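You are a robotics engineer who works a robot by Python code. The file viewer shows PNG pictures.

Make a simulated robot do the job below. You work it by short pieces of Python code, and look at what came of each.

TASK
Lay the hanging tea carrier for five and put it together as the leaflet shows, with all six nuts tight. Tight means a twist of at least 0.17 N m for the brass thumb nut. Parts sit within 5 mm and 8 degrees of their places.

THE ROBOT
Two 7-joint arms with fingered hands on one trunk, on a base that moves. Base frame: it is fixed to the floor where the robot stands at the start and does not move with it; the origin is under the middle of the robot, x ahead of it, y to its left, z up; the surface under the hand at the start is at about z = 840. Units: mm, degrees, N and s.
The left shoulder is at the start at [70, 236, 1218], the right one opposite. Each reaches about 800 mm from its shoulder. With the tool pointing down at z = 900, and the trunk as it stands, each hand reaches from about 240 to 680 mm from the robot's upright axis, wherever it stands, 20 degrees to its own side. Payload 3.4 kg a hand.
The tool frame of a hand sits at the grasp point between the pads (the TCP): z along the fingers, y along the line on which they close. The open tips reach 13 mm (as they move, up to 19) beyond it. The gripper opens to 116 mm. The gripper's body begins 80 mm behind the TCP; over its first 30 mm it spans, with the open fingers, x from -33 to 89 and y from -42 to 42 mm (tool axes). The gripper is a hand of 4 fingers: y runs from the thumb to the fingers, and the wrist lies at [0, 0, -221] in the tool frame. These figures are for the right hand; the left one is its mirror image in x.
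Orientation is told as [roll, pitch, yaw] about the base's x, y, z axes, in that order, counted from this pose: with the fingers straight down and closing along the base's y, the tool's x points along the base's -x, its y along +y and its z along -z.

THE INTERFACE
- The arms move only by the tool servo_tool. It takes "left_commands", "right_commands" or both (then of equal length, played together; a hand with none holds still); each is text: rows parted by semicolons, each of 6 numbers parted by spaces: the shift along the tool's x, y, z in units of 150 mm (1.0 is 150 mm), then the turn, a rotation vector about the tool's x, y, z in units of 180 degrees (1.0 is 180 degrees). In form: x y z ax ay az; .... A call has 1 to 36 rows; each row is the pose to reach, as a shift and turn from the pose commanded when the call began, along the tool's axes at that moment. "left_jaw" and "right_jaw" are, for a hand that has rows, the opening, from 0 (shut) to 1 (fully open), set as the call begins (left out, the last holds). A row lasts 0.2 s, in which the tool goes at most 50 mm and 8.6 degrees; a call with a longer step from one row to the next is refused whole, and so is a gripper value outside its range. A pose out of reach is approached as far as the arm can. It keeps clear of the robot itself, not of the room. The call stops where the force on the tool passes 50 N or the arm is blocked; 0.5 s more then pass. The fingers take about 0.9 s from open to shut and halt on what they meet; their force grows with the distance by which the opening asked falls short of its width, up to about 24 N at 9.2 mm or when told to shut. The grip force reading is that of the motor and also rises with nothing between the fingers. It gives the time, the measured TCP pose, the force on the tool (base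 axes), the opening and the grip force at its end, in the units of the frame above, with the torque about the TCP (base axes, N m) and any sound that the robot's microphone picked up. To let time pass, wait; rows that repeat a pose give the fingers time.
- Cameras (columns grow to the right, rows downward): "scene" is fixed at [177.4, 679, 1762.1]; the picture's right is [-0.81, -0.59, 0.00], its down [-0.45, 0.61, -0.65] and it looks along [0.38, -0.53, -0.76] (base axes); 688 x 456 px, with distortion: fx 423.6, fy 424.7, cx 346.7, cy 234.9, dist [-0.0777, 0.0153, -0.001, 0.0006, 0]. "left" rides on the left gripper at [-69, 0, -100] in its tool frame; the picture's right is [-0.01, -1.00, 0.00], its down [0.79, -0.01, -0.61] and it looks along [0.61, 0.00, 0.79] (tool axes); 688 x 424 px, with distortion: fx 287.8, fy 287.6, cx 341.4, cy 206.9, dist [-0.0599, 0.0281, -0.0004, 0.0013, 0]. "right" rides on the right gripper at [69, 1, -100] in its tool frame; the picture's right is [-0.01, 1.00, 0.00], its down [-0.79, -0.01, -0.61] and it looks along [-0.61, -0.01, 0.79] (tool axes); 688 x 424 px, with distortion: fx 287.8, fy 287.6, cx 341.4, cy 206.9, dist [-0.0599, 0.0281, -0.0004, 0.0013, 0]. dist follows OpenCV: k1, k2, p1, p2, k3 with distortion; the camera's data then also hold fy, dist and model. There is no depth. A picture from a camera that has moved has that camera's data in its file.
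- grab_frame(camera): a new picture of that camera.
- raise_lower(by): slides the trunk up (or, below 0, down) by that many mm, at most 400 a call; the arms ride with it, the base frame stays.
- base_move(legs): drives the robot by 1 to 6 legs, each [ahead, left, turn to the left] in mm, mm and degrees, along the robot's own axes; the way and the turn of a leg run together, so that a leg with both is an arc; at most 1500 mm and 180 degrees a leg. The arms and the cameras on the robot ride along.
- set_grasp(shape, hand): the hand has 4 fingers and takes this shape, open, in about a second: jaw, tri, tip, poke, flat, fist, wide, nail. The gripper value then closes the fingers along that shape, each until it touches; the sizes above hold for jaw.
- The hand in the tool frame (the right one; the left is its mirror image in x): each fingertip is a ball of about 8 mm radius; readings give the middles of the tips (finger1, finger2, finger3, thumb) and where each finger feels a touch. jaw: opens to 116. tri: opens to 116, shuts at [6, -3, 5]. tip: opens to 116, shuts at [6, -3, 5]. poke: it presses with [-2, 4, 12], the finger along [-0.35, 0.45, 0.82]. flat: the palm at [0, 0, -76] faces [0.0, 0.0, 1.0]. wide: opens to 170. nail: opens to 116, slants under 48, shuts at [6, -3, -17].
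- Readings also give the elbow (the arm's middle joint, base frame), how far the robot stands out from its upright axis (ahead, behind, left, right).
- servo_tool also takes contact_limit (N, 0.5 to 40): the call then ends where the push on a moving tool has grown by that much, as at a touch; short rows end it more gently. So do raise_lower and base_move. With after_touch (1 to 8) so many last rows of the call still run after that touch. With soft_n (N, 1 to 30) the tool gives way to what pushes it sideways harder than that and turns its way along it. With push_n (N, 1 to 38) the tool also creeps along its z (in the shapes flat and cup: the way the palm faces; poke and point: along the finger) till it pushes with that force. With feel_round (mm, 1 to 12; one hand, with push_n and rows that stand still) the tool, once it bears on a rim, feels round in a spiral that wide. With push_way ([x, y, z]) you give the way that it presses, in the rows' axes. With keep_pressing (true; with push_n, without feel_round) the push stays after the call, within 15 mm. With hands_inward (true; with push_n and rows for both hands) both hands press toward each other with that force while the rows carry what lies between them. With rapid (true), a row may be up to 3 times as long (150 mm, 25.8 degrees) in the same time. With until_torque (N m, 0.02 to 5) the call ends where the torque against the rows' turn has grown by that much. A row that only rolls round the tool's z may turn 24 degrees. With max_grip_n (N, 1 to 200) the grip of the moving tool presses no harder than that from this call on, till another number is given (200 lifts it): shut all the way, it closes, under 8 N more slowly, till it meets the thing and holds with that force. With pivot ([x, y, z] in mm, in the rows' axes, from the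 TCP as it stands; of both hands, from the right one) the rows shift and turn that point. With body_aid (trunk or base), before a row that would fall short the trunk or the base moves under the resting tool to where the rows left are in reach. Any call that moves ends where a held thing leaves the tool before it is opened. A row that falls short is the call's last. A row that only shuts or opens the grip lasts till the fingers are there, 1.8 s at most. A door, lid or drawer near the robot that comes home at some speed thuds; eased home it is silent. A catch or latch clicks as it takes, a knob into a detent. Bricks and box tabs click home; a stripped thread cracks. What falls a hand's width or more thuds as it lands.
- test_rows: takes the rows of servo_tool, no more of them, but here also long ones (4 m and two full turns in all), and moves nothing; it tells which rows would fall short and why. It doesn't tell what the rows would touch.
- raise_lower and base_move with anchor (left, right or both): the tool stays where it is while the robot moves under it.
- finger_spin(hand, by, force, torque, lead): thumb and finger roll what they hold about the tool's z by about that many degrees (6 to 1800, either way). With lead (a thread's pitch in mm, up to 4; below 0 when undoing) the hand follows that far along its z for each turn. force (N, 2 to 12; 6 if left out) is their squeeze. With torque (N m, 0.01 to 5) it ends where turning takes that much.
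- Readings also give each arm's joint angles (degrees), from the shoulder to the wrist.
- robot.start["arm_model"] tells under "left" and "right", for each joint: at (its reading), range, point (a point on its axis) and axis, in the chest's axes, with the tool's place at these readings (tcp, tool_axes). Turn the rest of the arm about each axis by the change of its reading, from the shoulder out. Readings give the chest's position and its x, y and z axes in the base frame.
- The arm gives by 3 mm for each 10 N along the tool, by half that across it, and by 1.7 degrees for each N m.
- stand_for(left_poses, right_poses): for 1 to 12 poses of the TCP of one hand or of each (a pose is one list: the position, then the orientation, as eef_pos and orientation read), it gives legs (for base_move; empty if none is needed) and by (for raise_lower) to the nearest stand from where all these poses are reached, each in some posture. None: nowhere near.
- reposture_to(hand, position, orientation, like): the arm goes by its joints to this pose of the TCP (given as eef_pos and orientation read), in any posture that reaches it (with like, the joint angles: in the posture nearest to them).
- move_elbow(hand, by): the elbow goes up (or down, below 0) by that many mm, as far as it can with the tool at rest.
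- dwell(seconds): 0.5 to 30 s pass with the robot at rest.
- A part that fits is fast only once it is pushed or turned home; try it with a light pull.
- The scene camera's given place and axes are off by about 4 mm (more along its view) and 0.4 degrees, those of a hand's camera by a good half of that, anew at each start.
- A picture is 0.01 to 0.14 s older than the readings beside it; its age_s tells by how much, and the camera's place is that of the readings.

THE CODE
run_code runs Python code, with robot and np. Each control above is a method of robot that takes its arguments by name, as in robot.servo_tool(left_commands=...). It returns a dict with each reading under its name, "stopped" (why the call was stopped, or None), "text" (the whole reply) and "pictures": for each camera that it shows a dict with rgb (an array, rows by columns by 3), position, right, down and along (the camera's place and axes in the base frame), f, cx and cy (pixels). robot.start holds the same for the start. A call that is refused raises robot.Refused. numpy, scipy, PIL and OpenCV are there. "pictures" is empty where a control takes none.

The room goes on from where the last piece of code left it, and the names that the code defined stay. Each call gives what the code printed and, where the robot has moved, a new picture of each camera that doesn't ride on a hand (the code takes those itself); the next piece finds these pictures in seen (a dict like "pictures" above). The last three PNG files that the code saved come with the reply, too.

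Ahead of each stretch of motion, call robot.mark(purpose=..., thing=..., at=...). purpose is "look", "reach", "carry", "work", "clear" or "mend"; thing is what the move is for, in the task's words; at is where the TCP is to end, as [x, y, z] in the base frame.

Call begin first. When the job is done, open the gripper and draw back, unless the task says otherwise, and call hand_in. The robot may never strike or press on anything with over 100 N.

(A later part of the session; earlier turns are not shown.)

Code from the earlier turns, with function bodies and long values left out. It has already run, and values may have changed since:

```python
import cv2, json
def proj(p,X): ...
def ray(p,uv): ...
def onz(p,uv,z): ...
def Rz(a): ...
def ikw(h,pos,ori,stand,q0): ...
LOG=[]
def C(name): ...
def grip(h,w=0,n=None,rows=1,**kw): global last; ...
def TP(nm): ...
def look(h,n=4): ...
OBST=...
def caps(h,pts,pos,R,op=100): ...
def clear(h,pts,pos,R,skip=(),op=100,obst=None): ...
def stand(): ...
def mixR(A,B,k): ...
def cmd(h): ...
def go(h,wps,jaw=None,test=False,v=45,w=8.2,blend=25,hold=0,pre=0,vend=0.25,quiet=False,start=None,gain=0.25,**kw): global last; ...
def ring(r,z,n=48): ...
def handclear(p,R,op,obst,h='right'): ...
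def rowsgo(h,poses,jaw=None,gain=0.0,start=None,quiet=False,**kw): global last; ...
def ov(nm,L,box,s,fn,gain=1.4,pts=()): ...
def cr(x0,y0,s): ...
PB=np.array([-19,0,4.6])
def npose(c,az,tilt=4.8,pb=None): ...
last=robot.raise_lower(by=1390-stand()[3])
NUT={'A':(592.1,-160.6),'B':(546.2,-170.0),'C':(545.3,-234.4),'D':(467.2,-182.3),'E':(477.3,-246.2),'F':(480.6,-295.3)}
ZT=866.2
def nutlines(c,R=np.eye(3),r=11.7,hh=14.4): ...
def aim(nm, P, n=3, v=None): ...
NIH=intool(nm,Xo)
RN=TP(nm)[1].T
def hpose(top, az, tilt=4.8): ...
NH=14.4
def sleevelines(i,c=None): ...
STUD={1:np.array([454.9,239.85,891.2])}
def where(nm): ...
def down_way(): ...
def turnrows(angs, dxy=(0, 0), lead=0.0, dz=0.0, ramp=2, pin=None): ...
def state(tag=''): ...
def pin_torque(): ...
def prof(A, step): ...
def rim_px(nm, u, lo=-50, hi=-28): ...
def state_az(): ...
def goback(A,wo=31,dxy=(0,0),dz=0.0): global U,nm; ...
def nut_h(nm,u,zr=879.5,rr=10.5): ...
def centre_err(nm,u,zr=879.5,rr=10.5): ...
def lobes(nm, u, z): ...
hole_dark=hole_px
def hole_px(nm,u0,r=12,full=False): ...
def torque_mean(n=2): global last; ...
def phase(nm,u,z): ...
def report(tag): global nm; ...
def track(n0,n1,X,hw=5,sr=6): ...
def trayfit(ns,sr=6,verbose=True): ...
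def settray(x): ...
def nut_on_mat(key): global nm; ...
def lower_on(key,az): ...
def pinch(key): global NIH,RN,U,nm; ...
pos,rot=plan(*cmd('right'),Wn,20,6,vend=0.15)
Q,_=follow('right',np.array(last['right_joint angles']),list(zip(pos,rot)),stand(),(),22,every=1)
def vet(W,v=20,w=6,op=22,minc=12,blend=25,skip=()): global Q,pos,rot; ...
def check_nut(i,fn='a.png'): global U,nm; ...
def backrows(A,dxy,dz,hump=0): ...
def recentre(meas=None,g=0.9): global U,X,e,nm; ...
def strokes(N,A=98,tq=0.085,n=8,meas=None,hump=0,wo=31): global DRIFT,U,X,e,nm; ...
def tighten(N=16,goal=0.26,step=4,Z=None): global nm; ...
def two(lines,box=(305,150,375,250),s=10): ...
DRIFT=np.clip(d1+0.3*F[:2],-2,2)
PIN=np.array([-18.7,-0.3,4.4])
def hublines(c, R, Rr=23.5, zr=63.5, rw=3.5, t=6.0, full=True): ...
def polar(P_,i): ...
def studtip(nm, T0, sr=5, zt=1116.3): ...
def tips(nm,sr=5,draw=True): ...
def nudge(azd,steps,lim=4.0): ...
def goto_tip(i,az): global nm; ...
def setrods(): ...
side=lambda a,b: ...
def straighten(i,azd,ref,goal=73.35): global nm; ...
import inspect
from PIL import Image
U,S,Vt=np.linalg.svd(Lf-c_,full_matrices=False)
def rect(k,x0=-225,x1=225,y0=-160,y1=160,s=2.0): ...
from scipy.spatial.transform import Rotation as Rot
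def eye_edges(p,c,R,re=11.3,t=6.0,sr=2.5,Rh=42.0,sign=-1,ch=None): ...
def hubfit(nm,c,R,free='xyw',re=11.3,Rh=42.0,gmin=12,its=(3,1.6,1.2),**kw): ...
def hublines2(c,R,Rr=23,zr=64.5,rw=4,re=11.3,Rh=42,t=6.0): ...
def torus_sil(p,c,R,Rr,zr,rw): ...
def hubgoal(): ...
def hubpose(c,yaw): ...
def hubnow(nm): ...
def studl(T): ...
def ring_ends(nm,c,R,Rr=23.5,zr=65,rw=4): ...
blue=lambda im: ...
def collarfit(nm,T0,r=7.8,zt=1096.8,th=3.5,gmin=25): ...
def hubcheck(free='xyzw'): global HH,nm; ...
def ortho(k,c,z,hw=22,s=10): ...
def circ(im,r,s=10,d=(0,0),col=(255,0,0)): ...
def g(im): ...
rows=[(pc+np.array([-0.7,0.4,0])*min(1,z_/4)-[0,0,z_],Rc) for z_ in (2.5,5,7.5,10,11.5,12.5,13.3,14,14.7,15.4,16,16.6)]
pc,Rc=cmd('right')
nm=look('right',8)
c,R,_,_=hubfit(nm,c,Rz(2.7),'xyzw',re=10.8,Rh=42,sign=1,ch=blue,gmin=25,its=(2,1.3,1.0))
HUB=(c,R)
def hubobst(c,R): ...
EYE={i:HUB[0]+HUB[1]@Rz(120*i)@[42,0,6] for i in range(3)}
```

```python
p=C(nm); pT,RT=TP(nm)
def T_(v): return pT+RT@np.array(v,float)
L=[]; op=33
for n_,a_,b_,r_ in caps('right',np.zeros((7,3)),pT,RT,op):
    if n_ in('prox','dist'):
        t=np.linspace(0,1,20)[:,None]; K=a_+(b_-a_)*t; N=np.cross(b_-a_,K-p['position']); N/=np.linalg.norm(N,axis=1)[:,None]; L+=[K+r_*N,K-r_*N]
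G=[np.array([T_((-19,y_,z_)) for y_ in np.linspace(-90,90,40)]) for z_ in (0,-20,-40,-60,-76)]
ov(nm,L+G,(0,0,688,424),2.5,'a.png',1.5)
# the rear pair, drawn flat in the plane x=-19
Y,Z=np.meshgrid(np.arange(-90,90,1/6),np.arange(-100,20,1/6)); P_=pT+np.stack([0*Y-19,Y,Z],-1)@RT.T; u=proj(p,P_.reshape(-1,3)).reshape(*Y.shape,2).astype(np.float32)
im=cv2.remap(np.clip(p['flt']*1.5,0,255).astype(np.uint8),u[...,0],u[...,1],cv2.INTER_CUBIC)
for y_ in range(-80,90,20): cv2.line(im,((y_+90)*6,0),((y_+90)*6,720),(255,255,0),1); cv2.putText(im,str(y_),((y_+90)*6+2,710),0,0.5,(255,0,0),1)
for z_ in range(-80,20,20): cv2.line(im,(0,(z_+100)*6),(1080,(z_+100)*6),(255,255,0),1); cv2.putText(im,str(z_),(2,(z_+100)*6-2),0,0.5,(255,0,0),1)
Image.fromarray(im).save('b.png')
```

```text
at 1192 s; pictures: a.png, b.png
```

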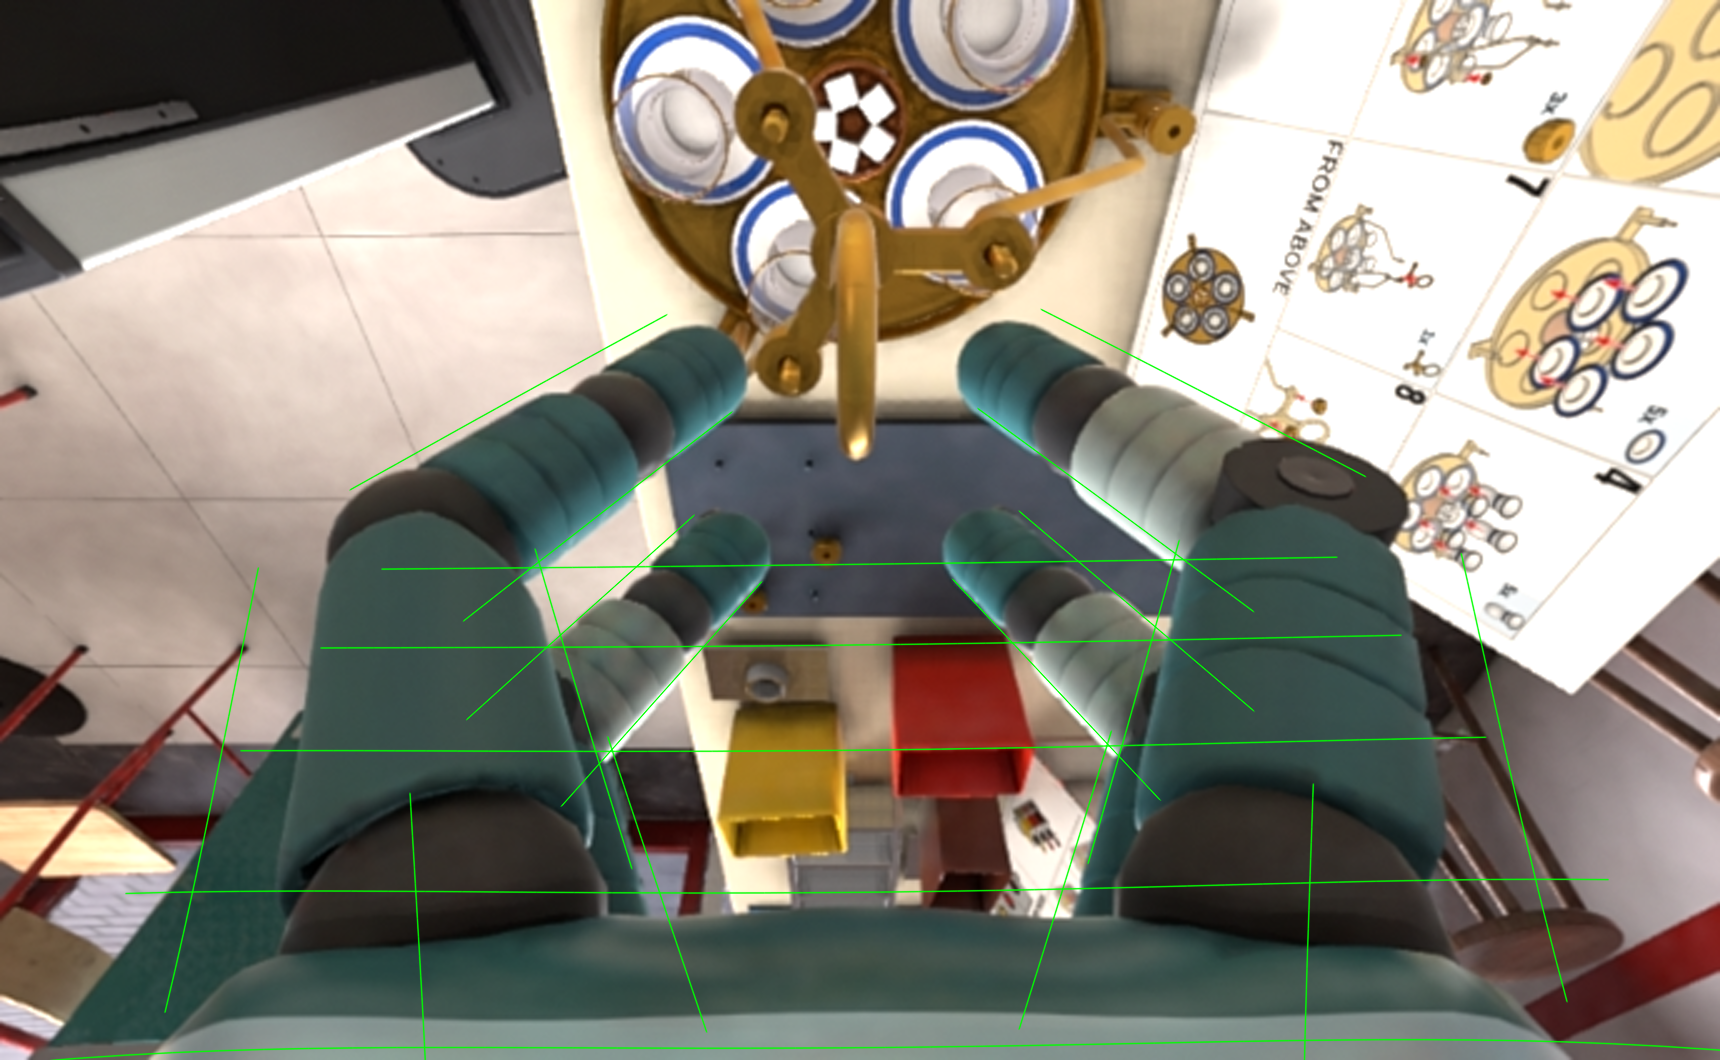

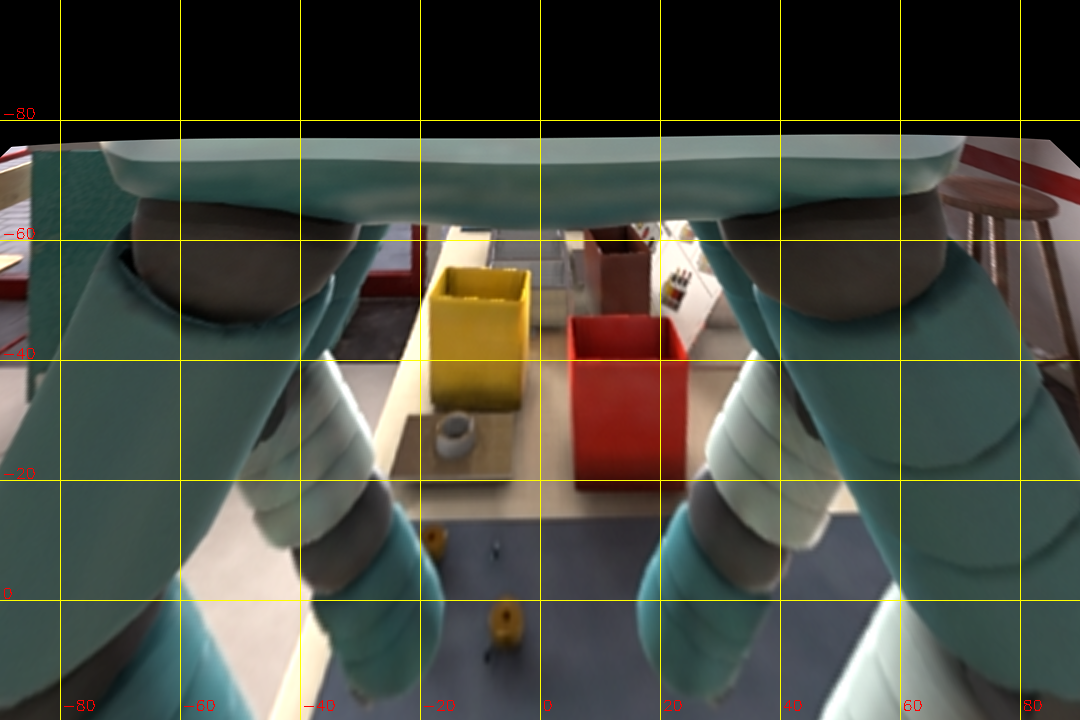

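```python
PINS=np.array([(528.7,-152.2),(530.7,-222.1),(534.8,-291.1),(461,-154),(462.8,-223.1),(465,-293)])
def pickclear(k,az,others):
    p_,R_=npose((*NUT[k],ZT-5),az); T=[p_+R_@[-19,s*y_,4.6] for s in (-1,1) for y_ in (19,22,25)]+[p_+R_@[19,s*y_,4.6] for s in (-1,1) for y_ in (8,14,20,25)]; T=np.array(T)[:,:2]
    dp=np.linalg.norm(T[:,None]-PINS[None],axis=2).min()-10; dn=min([np.linalg.norm(T-NUT[o],axis=1).min()-20 for o in others]+[99]); return round(dp),round(dn)
for k,oth in (('E','CF'),('C','EF'),('F','CE')):
    print(k,[(az,pickclear(k,az,oth)) for az in range(-120,161,20)])
q=np.array(last['right_joint angles'])
for i,azs in ((1,(165,130,97)),(0,(29,-24)),(2,(-92,-130,-166))):
    for az in azs:
        P=npose([*EYE[i][:2],1115],az,pb=PIN); q0=q.copy(); q0[6]=np.clip(-az,-165,165); q1,e_,pts=ikw('right',*P,stand(),q0); print(i,az,q1.round(),round(e_))
```

```text
E [(-120, (-1, -16)), (-100, (1, -10)), (-80, (-4, -9)), (-60, (0, -13)), (-40, (15, -9)), (-20, (6, 4)), (0, (5, 4)), (20, (-4, 6)), (40, (-6, 4)), (60, (3, 9)), (80, (8, 22)), (100, (3, 24)), (120, (3, 24)), (140, (2, 16)), (160, (7, 8))]
C [(-120, (-7, 9)), (-100, (0, 22)), (-80, (6, 24)), (-60, (4, 26)), (-40, (17, 32)), (-20, (12, 41)), (0, (6, 48)), (20, (0, 48)), (40, (-7, 40)), (60, (-7, 32)), (80, (0, 26)), (100, (6, 24)), (120, (10, 22)), (140, (10, 9)), (160, (10, 4))]
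F [(-120, (-3, 21)), (-100, (-7, 28)), (-80, (-4, 31)), (-60, (2, 24)), (-40, (3, 16)), (-20, (2, 8)), (0, (7, 4)), (20, (5, 6)), (40, (-1, -3)), (60, (-3, -16)), (80, (-7, -10)), (100, (-4, -9)), (120, (2, -13)), (140, (7, -9)), (160, (12, 7))]
1 165 [  78.   43.  -87.  118.  -95.   88. -162.] 0
1 130 [  78.   44.  -86.  118.  -97.   86. -127.] 0
1 97 [ 78.  44. -86. 118. -99.  85. -94.] 0
0 29 [  79.   48.  -86.  109. -102.   85.  -40.] 0
0 -24 [  80.   48.  -87.  109. -102.   89.   13.] 0
2 -92 [ 78.  60. -87. 127. -99.  92.  88.] 0
2 -130 [ 78.  60. -87. 127. -96.  92. 126.] 0
2 -166 [ 77.  60. -86. 127. -95.  90. 162.] 0
at 1192 s; pictures: none, as the robot has not moved
```

```python
az=82; P=npose((*NUT['E'],ZT+14),az); p0,R0=cmd('right')
Wn=[(np.array([560,20,1226.]),R0),(np.array([555,-120,1165.]),mixR(R0,P[1],0.4)),(np.array([492,-222,990.]),P[1]),(P[0]+[0,0,45],P[1]),P]
ok=vet(Wn,v=42,w=6,op=33,minc=9,blend=45); print(Q[::3].round())
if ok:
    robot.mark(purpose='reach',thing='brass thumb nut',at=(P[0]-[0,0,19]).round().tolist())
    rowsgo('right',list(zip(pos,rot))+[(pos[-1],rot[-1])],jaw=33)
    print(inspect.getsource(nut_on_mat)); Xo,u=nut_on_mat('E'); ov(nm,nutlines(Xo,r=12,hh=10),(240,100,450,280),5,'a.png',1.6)
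```

```text
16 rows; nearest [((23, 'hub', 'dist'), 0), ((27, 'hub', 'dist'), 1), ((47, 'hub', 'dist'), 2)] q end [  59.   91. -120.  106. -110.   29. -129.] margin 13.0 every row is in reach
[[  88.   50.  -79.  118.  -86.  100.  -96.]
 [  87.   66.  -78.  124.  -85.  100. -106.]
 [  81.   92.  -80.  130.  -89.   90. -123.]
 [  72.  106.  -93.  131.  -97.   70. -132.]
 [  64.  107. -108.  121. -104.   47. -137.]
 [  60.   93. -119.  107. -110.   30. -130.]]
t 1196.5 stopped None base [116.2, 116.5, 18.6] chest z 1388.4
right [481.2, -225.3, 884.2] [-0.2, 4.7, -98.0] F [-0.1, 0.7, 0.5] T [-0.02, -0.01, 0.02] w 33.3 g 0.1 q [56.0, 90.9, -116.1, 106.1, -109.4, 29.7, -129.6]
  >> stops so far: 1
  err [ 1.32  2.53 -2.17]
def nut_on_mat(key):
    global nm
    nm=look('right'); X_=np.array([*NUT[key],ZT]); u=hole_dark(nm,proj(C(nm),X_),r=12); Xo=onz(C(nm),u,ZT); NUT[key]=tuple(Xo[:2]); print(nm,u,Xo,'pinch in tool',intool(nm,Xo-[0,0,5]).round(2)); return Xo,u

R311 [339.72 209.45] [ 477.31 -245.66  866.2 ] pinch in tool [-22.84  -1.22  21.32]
at 1196 s; pictures: scene, a.png
```

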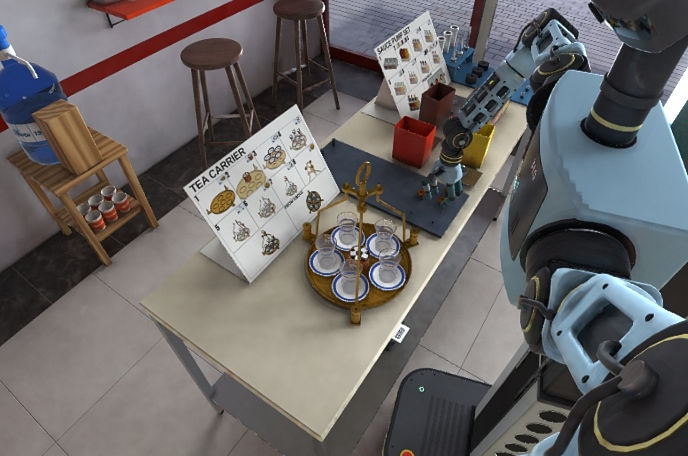

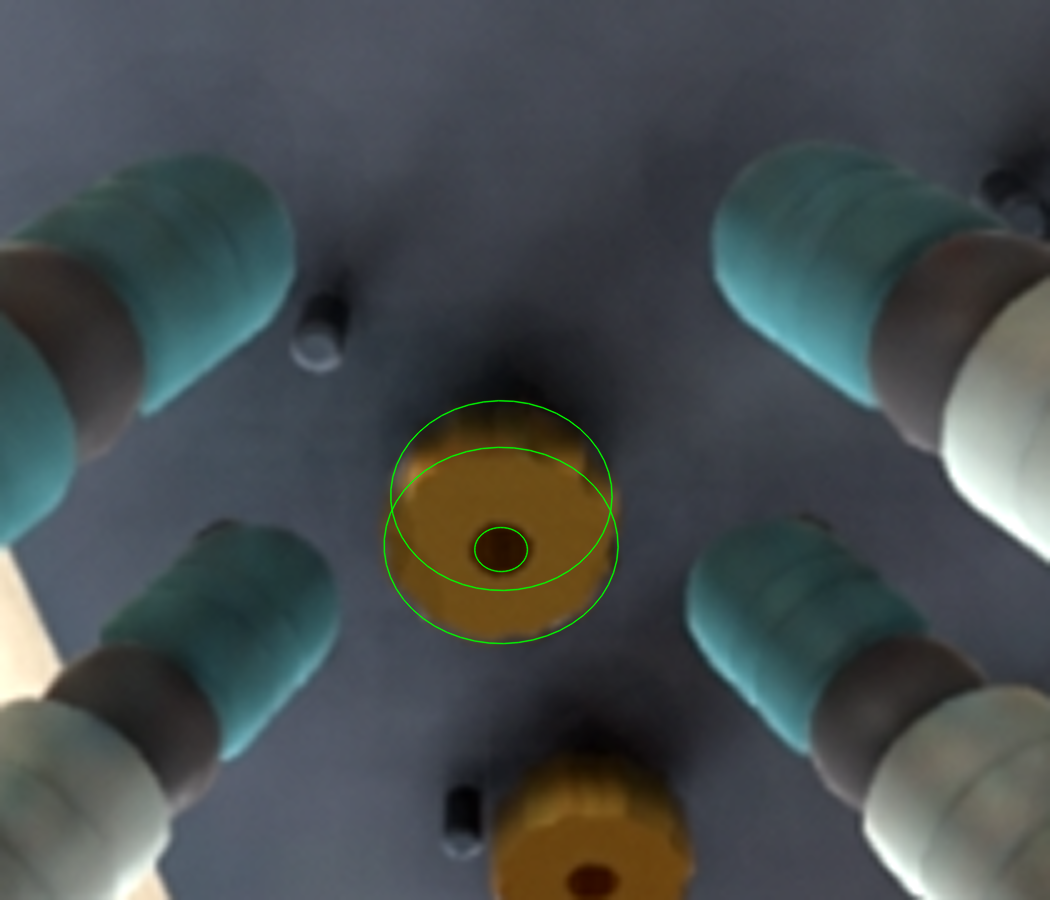

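```python
Xo,u=lower_on('E',az); print(last['right_ft_force'],last.get('right_touch'))
```

```text
R312 [339.72 209.44] [ 477.31 -245.65  866.2 ] pinch in tool [-22.83  -1.22  21.32]
None
R313 [341.57 223.02] [ 476.95 -246.63  866.2 ] pinch in tool [-18.52  -0.33   5.48]
[-0.2, 0.8, -0.6] None
at 1198 s; pictures: scene, a.png
```

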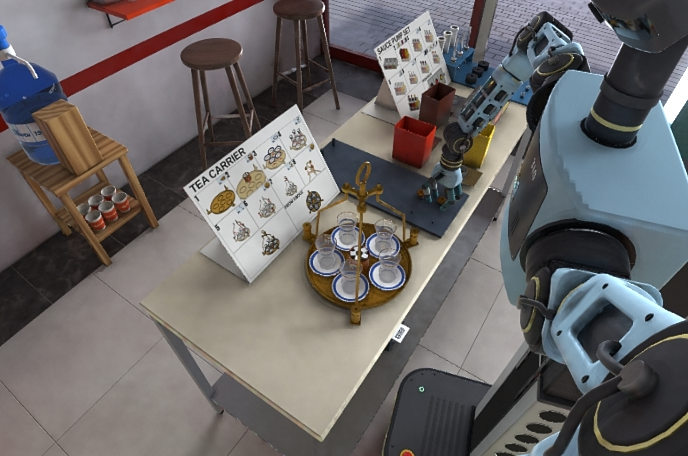

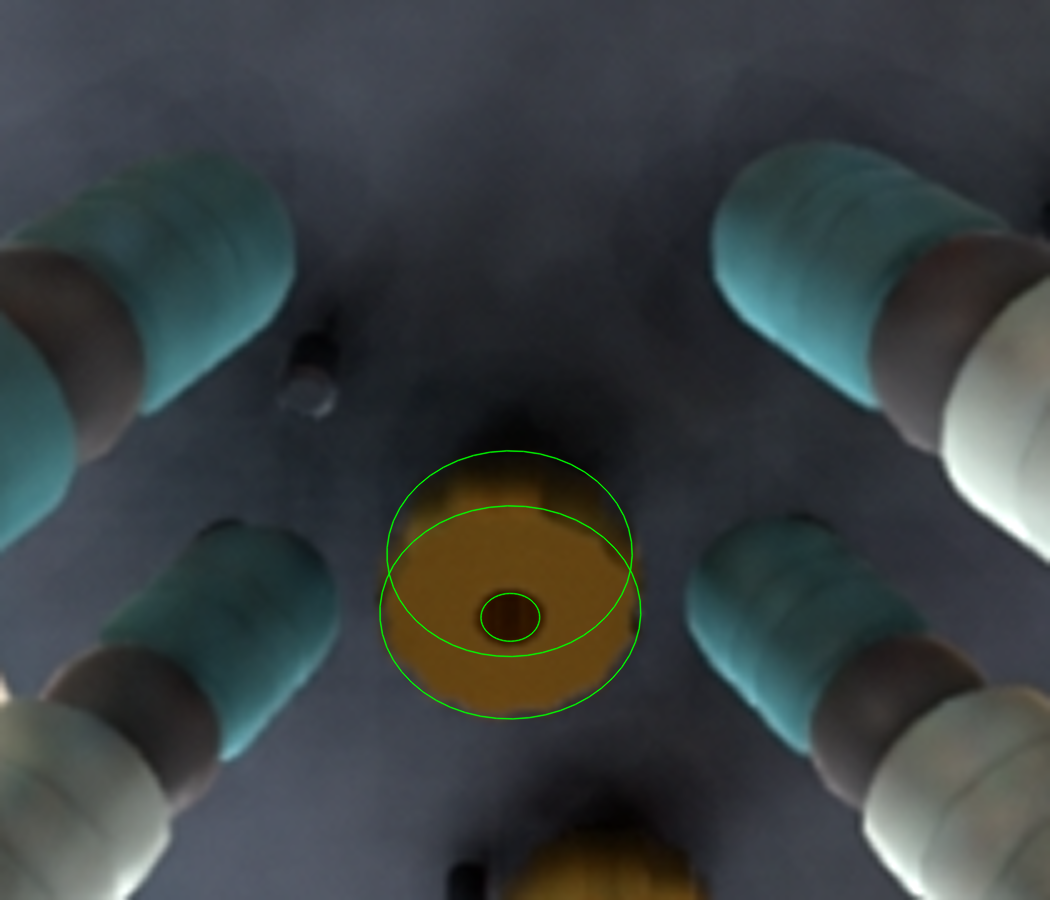

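```python
pinch('E')
STUD={i:np.array([*EYE[i][:2],HUB[0][2]+19.5]) for i in range(3)}
az=160; P=hpose(STUD[1]+[0,0,NH+19],az); p0,R0=cmd('right')
Wn=[(p0+[0,0,45],R0),(np.array([495,-215,1000.]),R0),(np.array([555,-120,1175.]),mixR(R0,P[1],0.25)),(np.array([545,20,1235.]),mixR(R0,P[1],0.65)),(P[0]+[0,0,78],P[1]),P]
print(vet(Wn,v=36,w=7,op=22,minc=7,blend=35)); print(Q[::3].round()); print([clear('right',np.zeros((7,3)),p_,R_,(),22)[0][:2] for p_,R_ in zip(pos,rot)])
ov(nm,nutlines(TP(nm)[0]+TP(nm)[1]@NIH,r=12,hh=10),(240,100,450,280),4,'a.png',1.6)
```

```text
t 1199.5 stopped None base [116.2, 116.5, 18.6] chest z 1388.4
right [479.2, -228.7, 868.7] [0.1, 5.0, -98.0] F [0.3, -0.9, -0.6] T [0.03, 0.02, 0.01] w 17.4 g 8.6 q [54.3, 88.2, -117.1, 103.0, -109.6, 26.2, -129.0]
  >> stops so far: 1
  tips [[18.5, 7.0, 0.7], [-18.5, 16.6, 4.5], [-19.4, -17.4, 4.5], [18.5, -9.7, 1.1]] {'right_touch': [None, [-16.9, 11.9, 3.5], [-18.9, -11.2, 4.1], None]}
[342.51 223.88] top in tool [-18.44   0.11   0.3 ]
22 rows; nearest [((15, 'hub', 'dist'), 19), ((15, 'hub', 'dist'), 20), ((15, 'hub', 'dist'), 21)] q end [  78.   43.  -80.  119.  -92.   93. -157.] margin 14.0 every row is in reach
True
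[[  54.   88. -117.  103. -110.   26. -129.]
 [  59.  102. -111.  116. -107.   39. -134.]
 [  66.  109.  -97.  128.  -99.   58. -139.]
 [  73.  104.  -83.  130.  -89.   78. -142.]
 [  80.   88.  -74.  129.  -83.   92. -143.]
 [  84.   66.  -71.  125.  -80.  100. -146.]
 [  85.   46.  -73.  119.  -82.  101. -153.]
 [  79.   43.  -80.  119.  -92.   94. -157.]]
[(109, 'red'), (109, 'red'), (107, 'P2'), (102, 'P2'), (94, 'P2'), (82, 'P2'), (72, 'P2'), (63, 'P2'), (56, 'P2'), (51, 'P2'), (48, 'P2'), (50, 'P2'), (47, 'P2'), (50, 'P2'), (41, 'hub'), (34, 'hub'), (25, 'hub'), (31, 'g3'), (19, 'hub'), (15, 'hub'), (15, 'g3'), (14, 'g3')]
at 1200 s; pictures: scene, a.png
```

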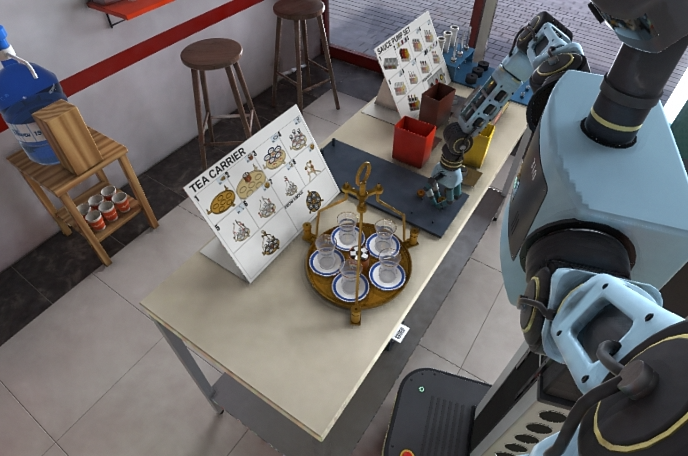

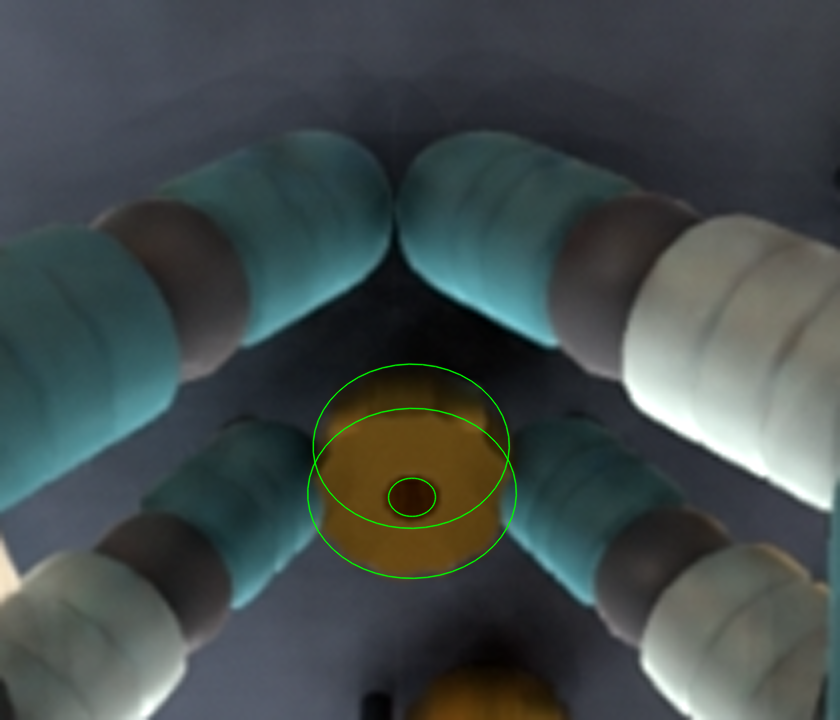

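```python
robot.mark(purpose='carry',thing='brass thumb nut',at=(P[0]-[0,0,24]).round().tolist())
rowsgo('right',list(zip(pos,rot))+[(pos[-1],rot[-1])]); print(last.get('right_touch'))
nm=look('right',6); U=hole_px(nm,U); print(U,(where(nm)[0]-STUD[1]).round(1))
def eyelines(i,E=None):
    E=EYE[i] if E is None else E
    return [E+ring(11,0),E+ring(11,-6),E+ring(3,0),E+ring(3,12),E+ring(2,13.5)]
p_,R_=TP(nm); two(nutlines(p_+R_@NIH,R_@RN,r=12,hh=10)+eyelines(1),box=(305,140,375,250))
```

```text
t 1205.6 stopped None base [116.2, 116.5, 18.6] chest z 1389.2
right [509.5, 134.6, 1151.7] [0.1, 4.6, -20.0] F [-0.6, -0.3, -0.7] T [0.01, 0.01, 0.02] w 17.0 g 7.1 q [80.7, 44.0, -83.5, 119.2, -91.7, 91.2, -156.8]
  >> stops so far: 1
  err [-0.63  0.15 -0.63]
[None, [-17.5, 12.5, 3.8], [-18.7, -11.2, 4.1], None]
[343.09 223.49] [-0.4  0.8 18.3]
at 1206 s; pictures: scene, a.png
```

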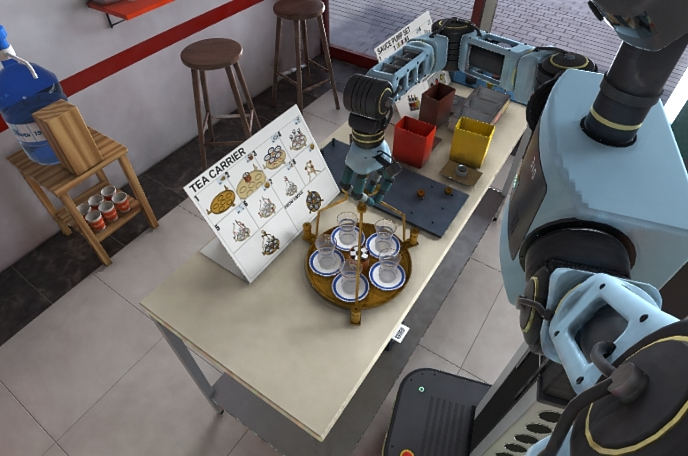

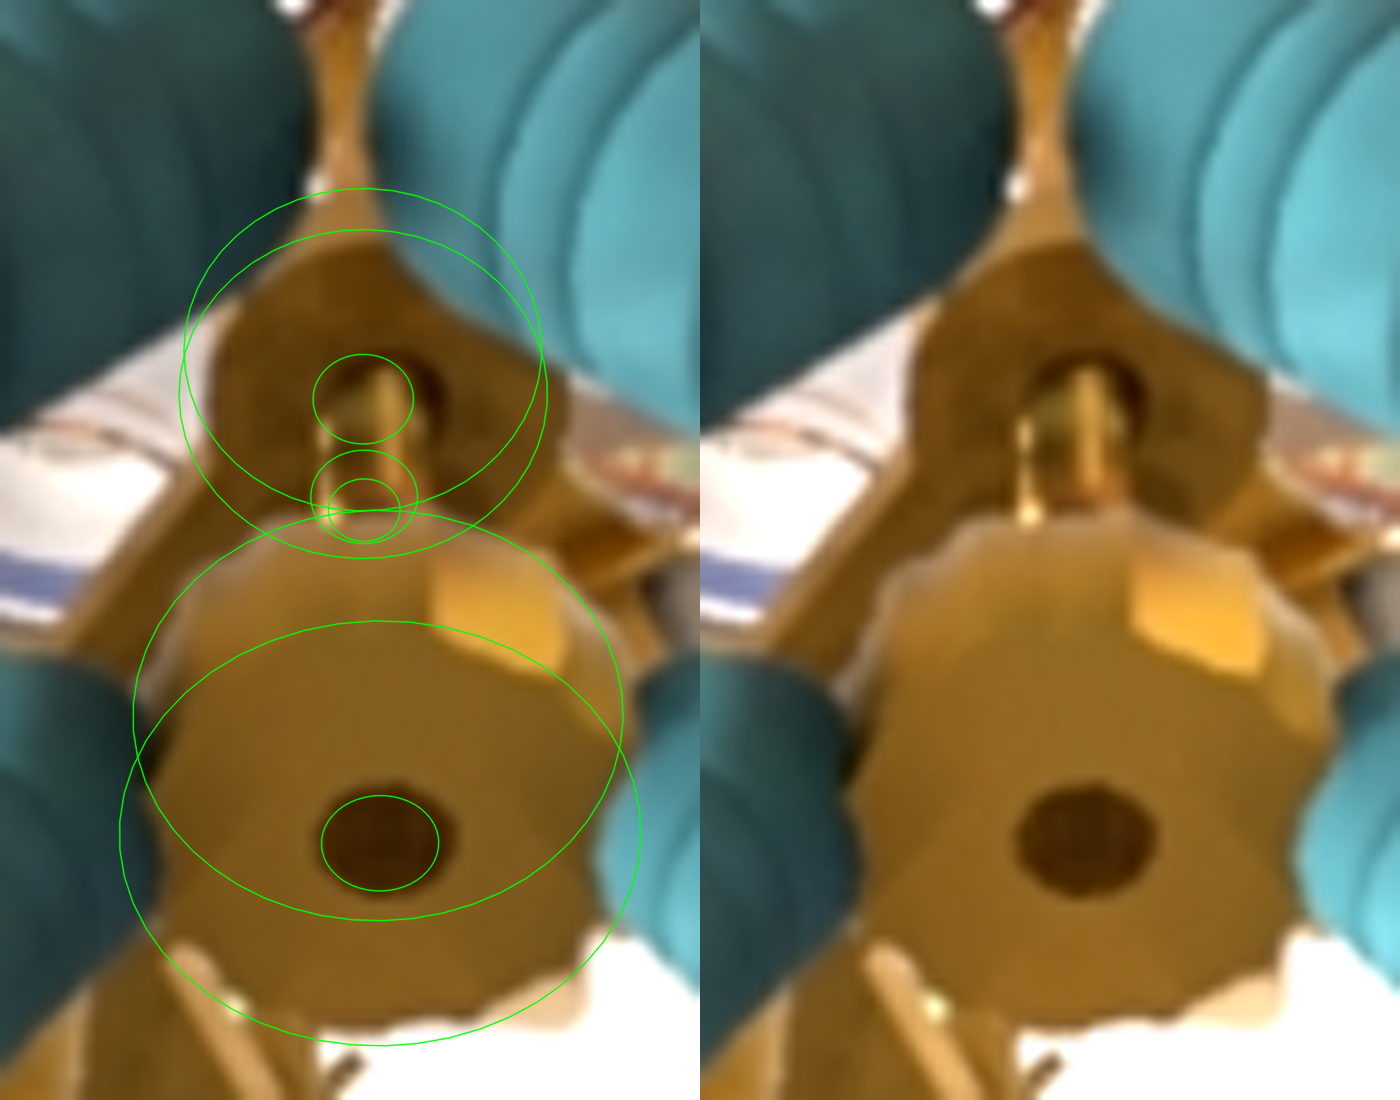

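```python
f=cr(305,140,10); p=C(nm)
def upd_nih():
    global NIH
    p=C(nm); pT,RT=TP(nm); r_=RT.T@ray(p,U)[0]; o=RT.T@(p['position']-pT); NIH=o+r_*(NIH[2]-o[2])/r_[2]
upd_nih(); Eb=onz(p,f(374,410),EYE[1][2]); Ee=onz(p,f(388,408),EYE[1][2]); print(Eb,Ee,EYE[1],NIH)
STUD[1]=Eb+[0,0,13.5]; EYE[1]=Ee
go('right',[aim(nm,hpose(STUD[1]+[0,0,NH+3],az))],v=5,gain=0,contact_limit=2.5)
def check_top(i,box=(305,150,375,250)):
    global nm,U
    nm=look('right'); U=hole_px(nm,U); upd_nih(); b,ax=where(nm); p_,R_=TP(nm); print(nm,U,'offset',(b-STUD[i]).round(2),'F',last['right_ft_force'],last.get('right_mean force'),last['stopped'])
    two(nutlines(p_+R_@NIH,R_@RN,r=12,hh=10)+eyelines(i)[:2],box=box); return b-STUD[i]
off=check_top(1)
```

```text
[ 528.34  128.65 1103.58] [ 528.52  129.48 1103.58] [ 527.42  128.28 1103.58] [-18.21   0.38   0.3 ]
t 1207.5 stopped None base [116.2, 116.5, 18.6] chest z 1389.2
right [512.0, 134.5, 1136.7] [0.0, 4.7, -19.9] F [-0.6, -0.4, -0.5] T [-0.01, 0.07, -0.02] w 13.4 g 0.1 q [79.2, 44.1, -84.7, 118.7, -93.6, 89.9, -157.4]
  >> stops so far: 1
  err [ 0.28  0.84 -0.37]
R316 [341.78 221.21] offset [-0.86 -0.09  3.37] F [-0.6, -0.4, -0.5] None None
at 1207 s; pictures: scene, a.png
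```

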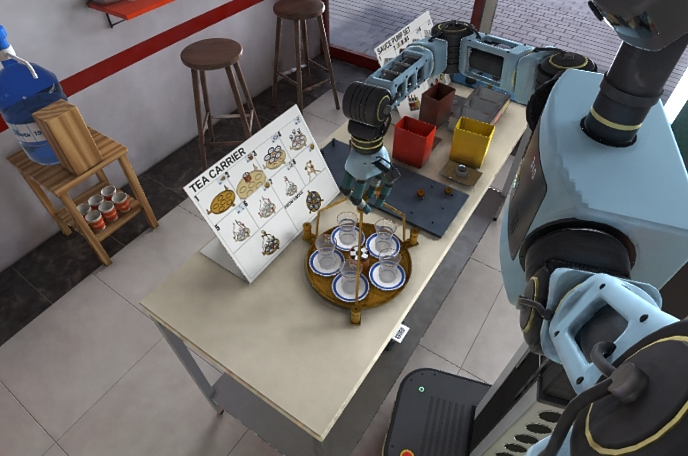

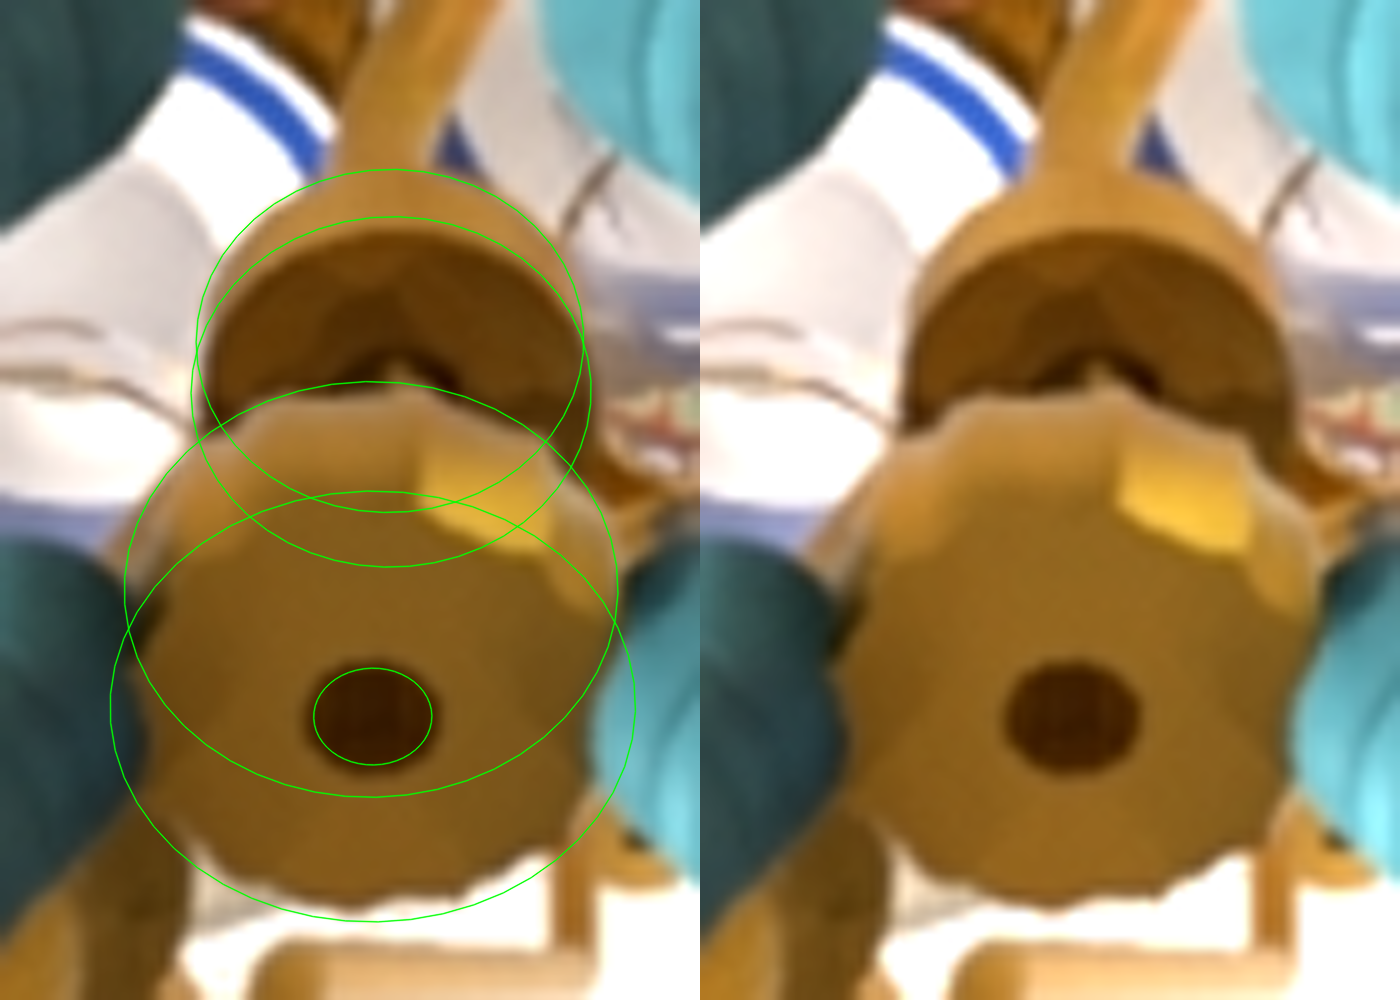

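```python
print(LOG[-1]); print([ (i,[l for l in LOG[i].split('\n') if l.startswith(('right_grip_width','right_finger_force'))]) for i in range(len(LOG)-4,len(LOG))])
```

```text
time: 1207.5
left_eef_pos: [138.0, 588.7, 1066.4]
left_orientation: [0.1, -3.2, -156.5]
left_ft_force: [0.9, 0.5, 0.6]
left_wrist_torque: [-0.01, 0.05, -0.01]
left_grip_width: 46.2
left_finger_force: 0.0
left_shape: jaw
left_fingertips: [[-18.5, 30.6, 4.2], [18.6, 31.0, 4.8], [19.3, -31.9, 5.3], [-18.6, -30.8, 3.5]]
left_joint angles: [-3.1, 139.2, -61.9, 139.8, -80.4, 17.9, 107.0]
left_elbow: [67.6, 560.0, 1579.5]
right_eef_pos: [512.0, 134.5, 1136.7]
right_orientation: [0.0, 4.7, -19.9]
right_ft_force: [-0.6, -0.4, -0.5]
right_wrist_torque: [-0.01, 0.07, -0.02]
right_grip_width: 13.4
right_finger_force: 0.1
right_shape: jaw
right_fingertips: [[19.3, 14.7, 3.9], [-18.3, 16.8, 5.4], [-18.6, -17.5, 6.3], [17.2, -15.3, 4.7]]
right_touch: [-, [-18.2, 12.0, 5.9], [-18.8, -12.7, 5.6], -]
right_joint angles: [79.2, 44.1, -84.7, 118.7, -93.6, 89.9, -157.4]
right_elbow: [511.4, -180.3, 1352.6]
right joints allow a turn about the tool's z of: [330.0, -10.0]
trunk travel left (down, up): [-897.0, 43.0]
robot x, y, heading: [116.2, 116.5, 18.6]
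stands out: [442.0, 263.0, 511.0, 468.0]
chest position: [116.6, 119.2, 1389.2]
chest axes: [[0.9488, 0.316, -0.0018], [-0.316, 0.9488, -0.0007], [0.0015, 0.0013, 1.0]]
stops so far: 1
[(444, ['right_grip_width: 33.3', 'right_finger_force: 0.0']), (445, ['right_grip_width: 17.4', 'right_finger_force: 8.6']), (446, ['right_grip_width: 17.0', 'right_finger_force: 7.1']), (447, ['right_grip_width: 13.4', 'right_finger_force: 0.1'])]
at 1207 s; pictures: none, as the robot has not moved
```

```python
grip('right',12,n=8,rows=3); off=check_top(1); print(NIH)
```

```text
t 1208.7 stopped None base [116.2, 116.5, 18.6] chest z 1389.2
right [512.0, 134.4, 1136.8] [0.0, 4.7, -19.9] F [0.8, 0.5, -0.3] T [-0.01, 0.02, 0.01] w 12.4 g 0.1 q [79.2, 44.1, -84.7, 118.7, -93.6, 89.9, -157.4]
  >> stops so far: 1
  tips [[18.9, 13.9, 4.4], [-18.7, 17.2, 6.3], [-19.2, -17.6, 4.9], [18.4, -14.6, 5.7]] {'right_touch': [None, [-17.7, 12.0, 5.8], [-19.6, -11.4, 4.8], None]}
R317 [342.54 221.39] offset [-0.63  0.14  3.42] F [0.8, 0.5, -0.3] [-0.08, 0.11, -0.57] None
[-16.95   0.14   0.3 ]
at 1209 s; pictures: scene, a.png
```

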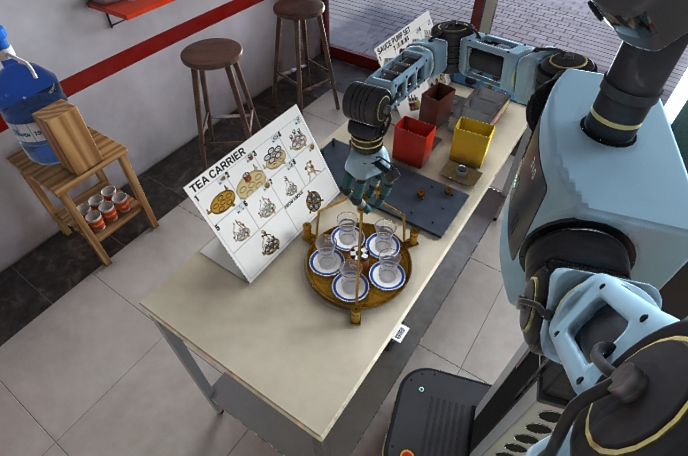

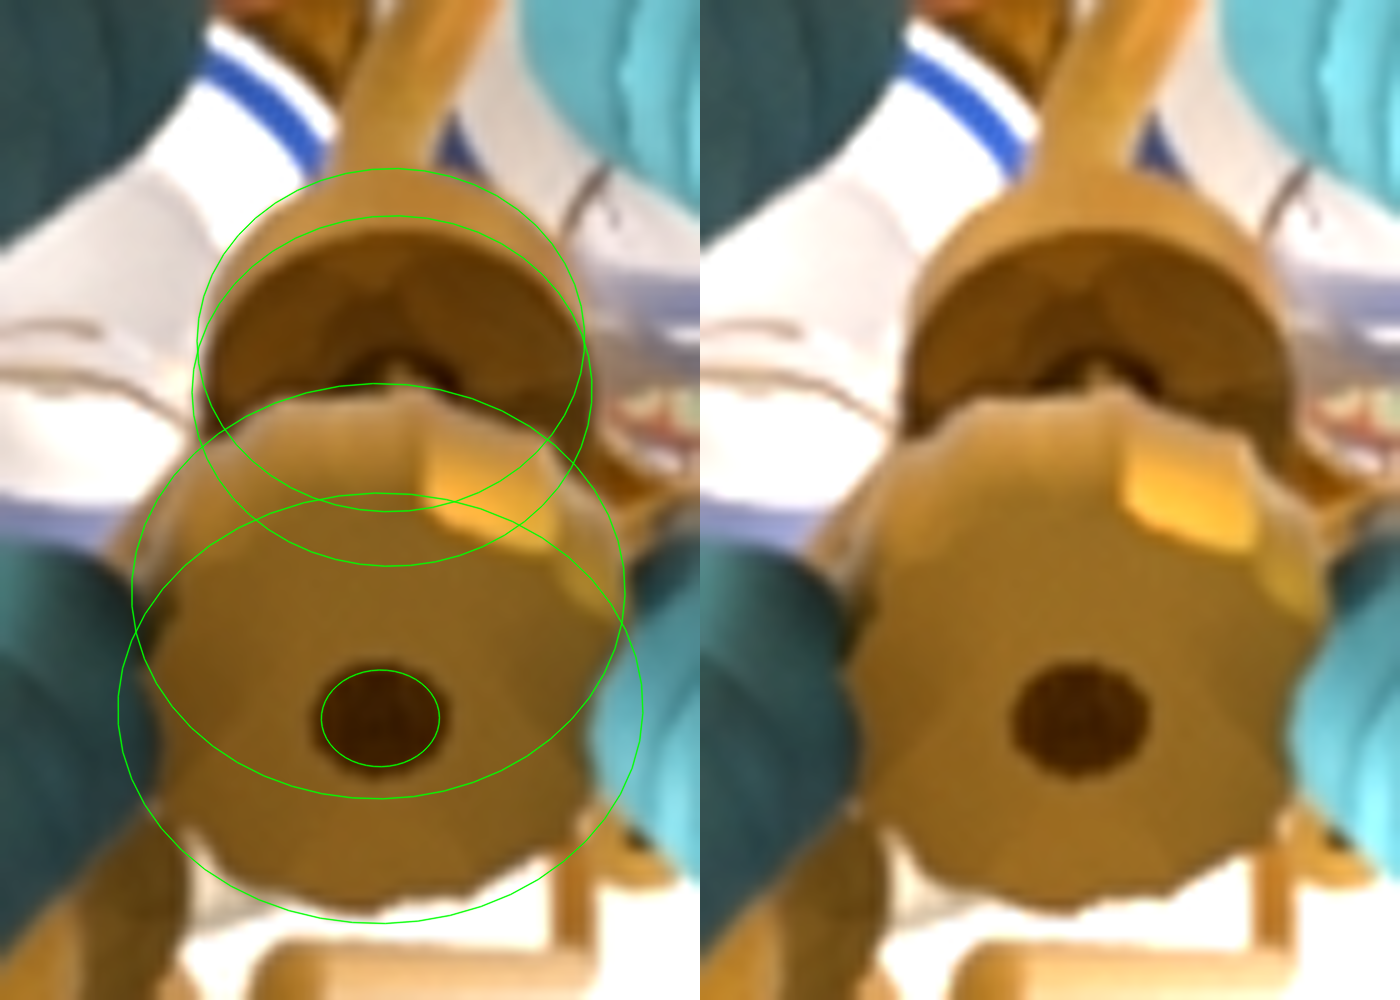

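```python
NIH[2]=1.7; upd_nih(); STUD[1]=STUD[1]+[0.85,0.28,0]; EYE[1]=EYE[1]+[0.85,0.28,0]; off=where(nm)[0]-STUD[1]; print(off.round(2),NIH)
pc,Rc=cmd('right'); rows=[(pc-np.array([*off[:2],0])-[0,0,z_],Rc) for z_ in (0.3,1,2,3,4,5,6,7,8,8.5)]
rowsgo('right',rows+rows[-1:],contact_limit=2.2); print(last.get('right_touch')); off=check_top(1)
```

```text
[-0.48 -0.5   1.93] [-18.12   0.14   1.7 ]
t 1211.7 stopped stopped in row 11 (right hand): the force on the tool changed by as much as was asked; the commanded pose now lies on the row's line, as far along as the tool got base [116.2, 116.5, 18.6] chest z 1389.2
right [513.3, 133.7, 1127.2] [0.0, 4.8, -19.9] F [-0.7, 0.6, -1.8] T [0.03, 0.03, 0.02] w 12.4 g 0.1 q [78.4, 43.9, -85.4, 118.1, -94.7, 89.0, -157.8]
  >> stops so far: 1
  err [0. 0. 0.]
[None, [-18.0, 12.2, 5.3], [-19.3, -11.9, 4.5], None]
R318 [341.91 221.42] offset [ 0.59 -1.04 -7.63] F [-0.7, 0.6, -1.8] None stopped in row 11 (right hand): the force on the tool changed by as much as was asked; the commanded pose now lies on the row's line, as far along as the tool got
at 1212 s; pictures: scene, a.png
```

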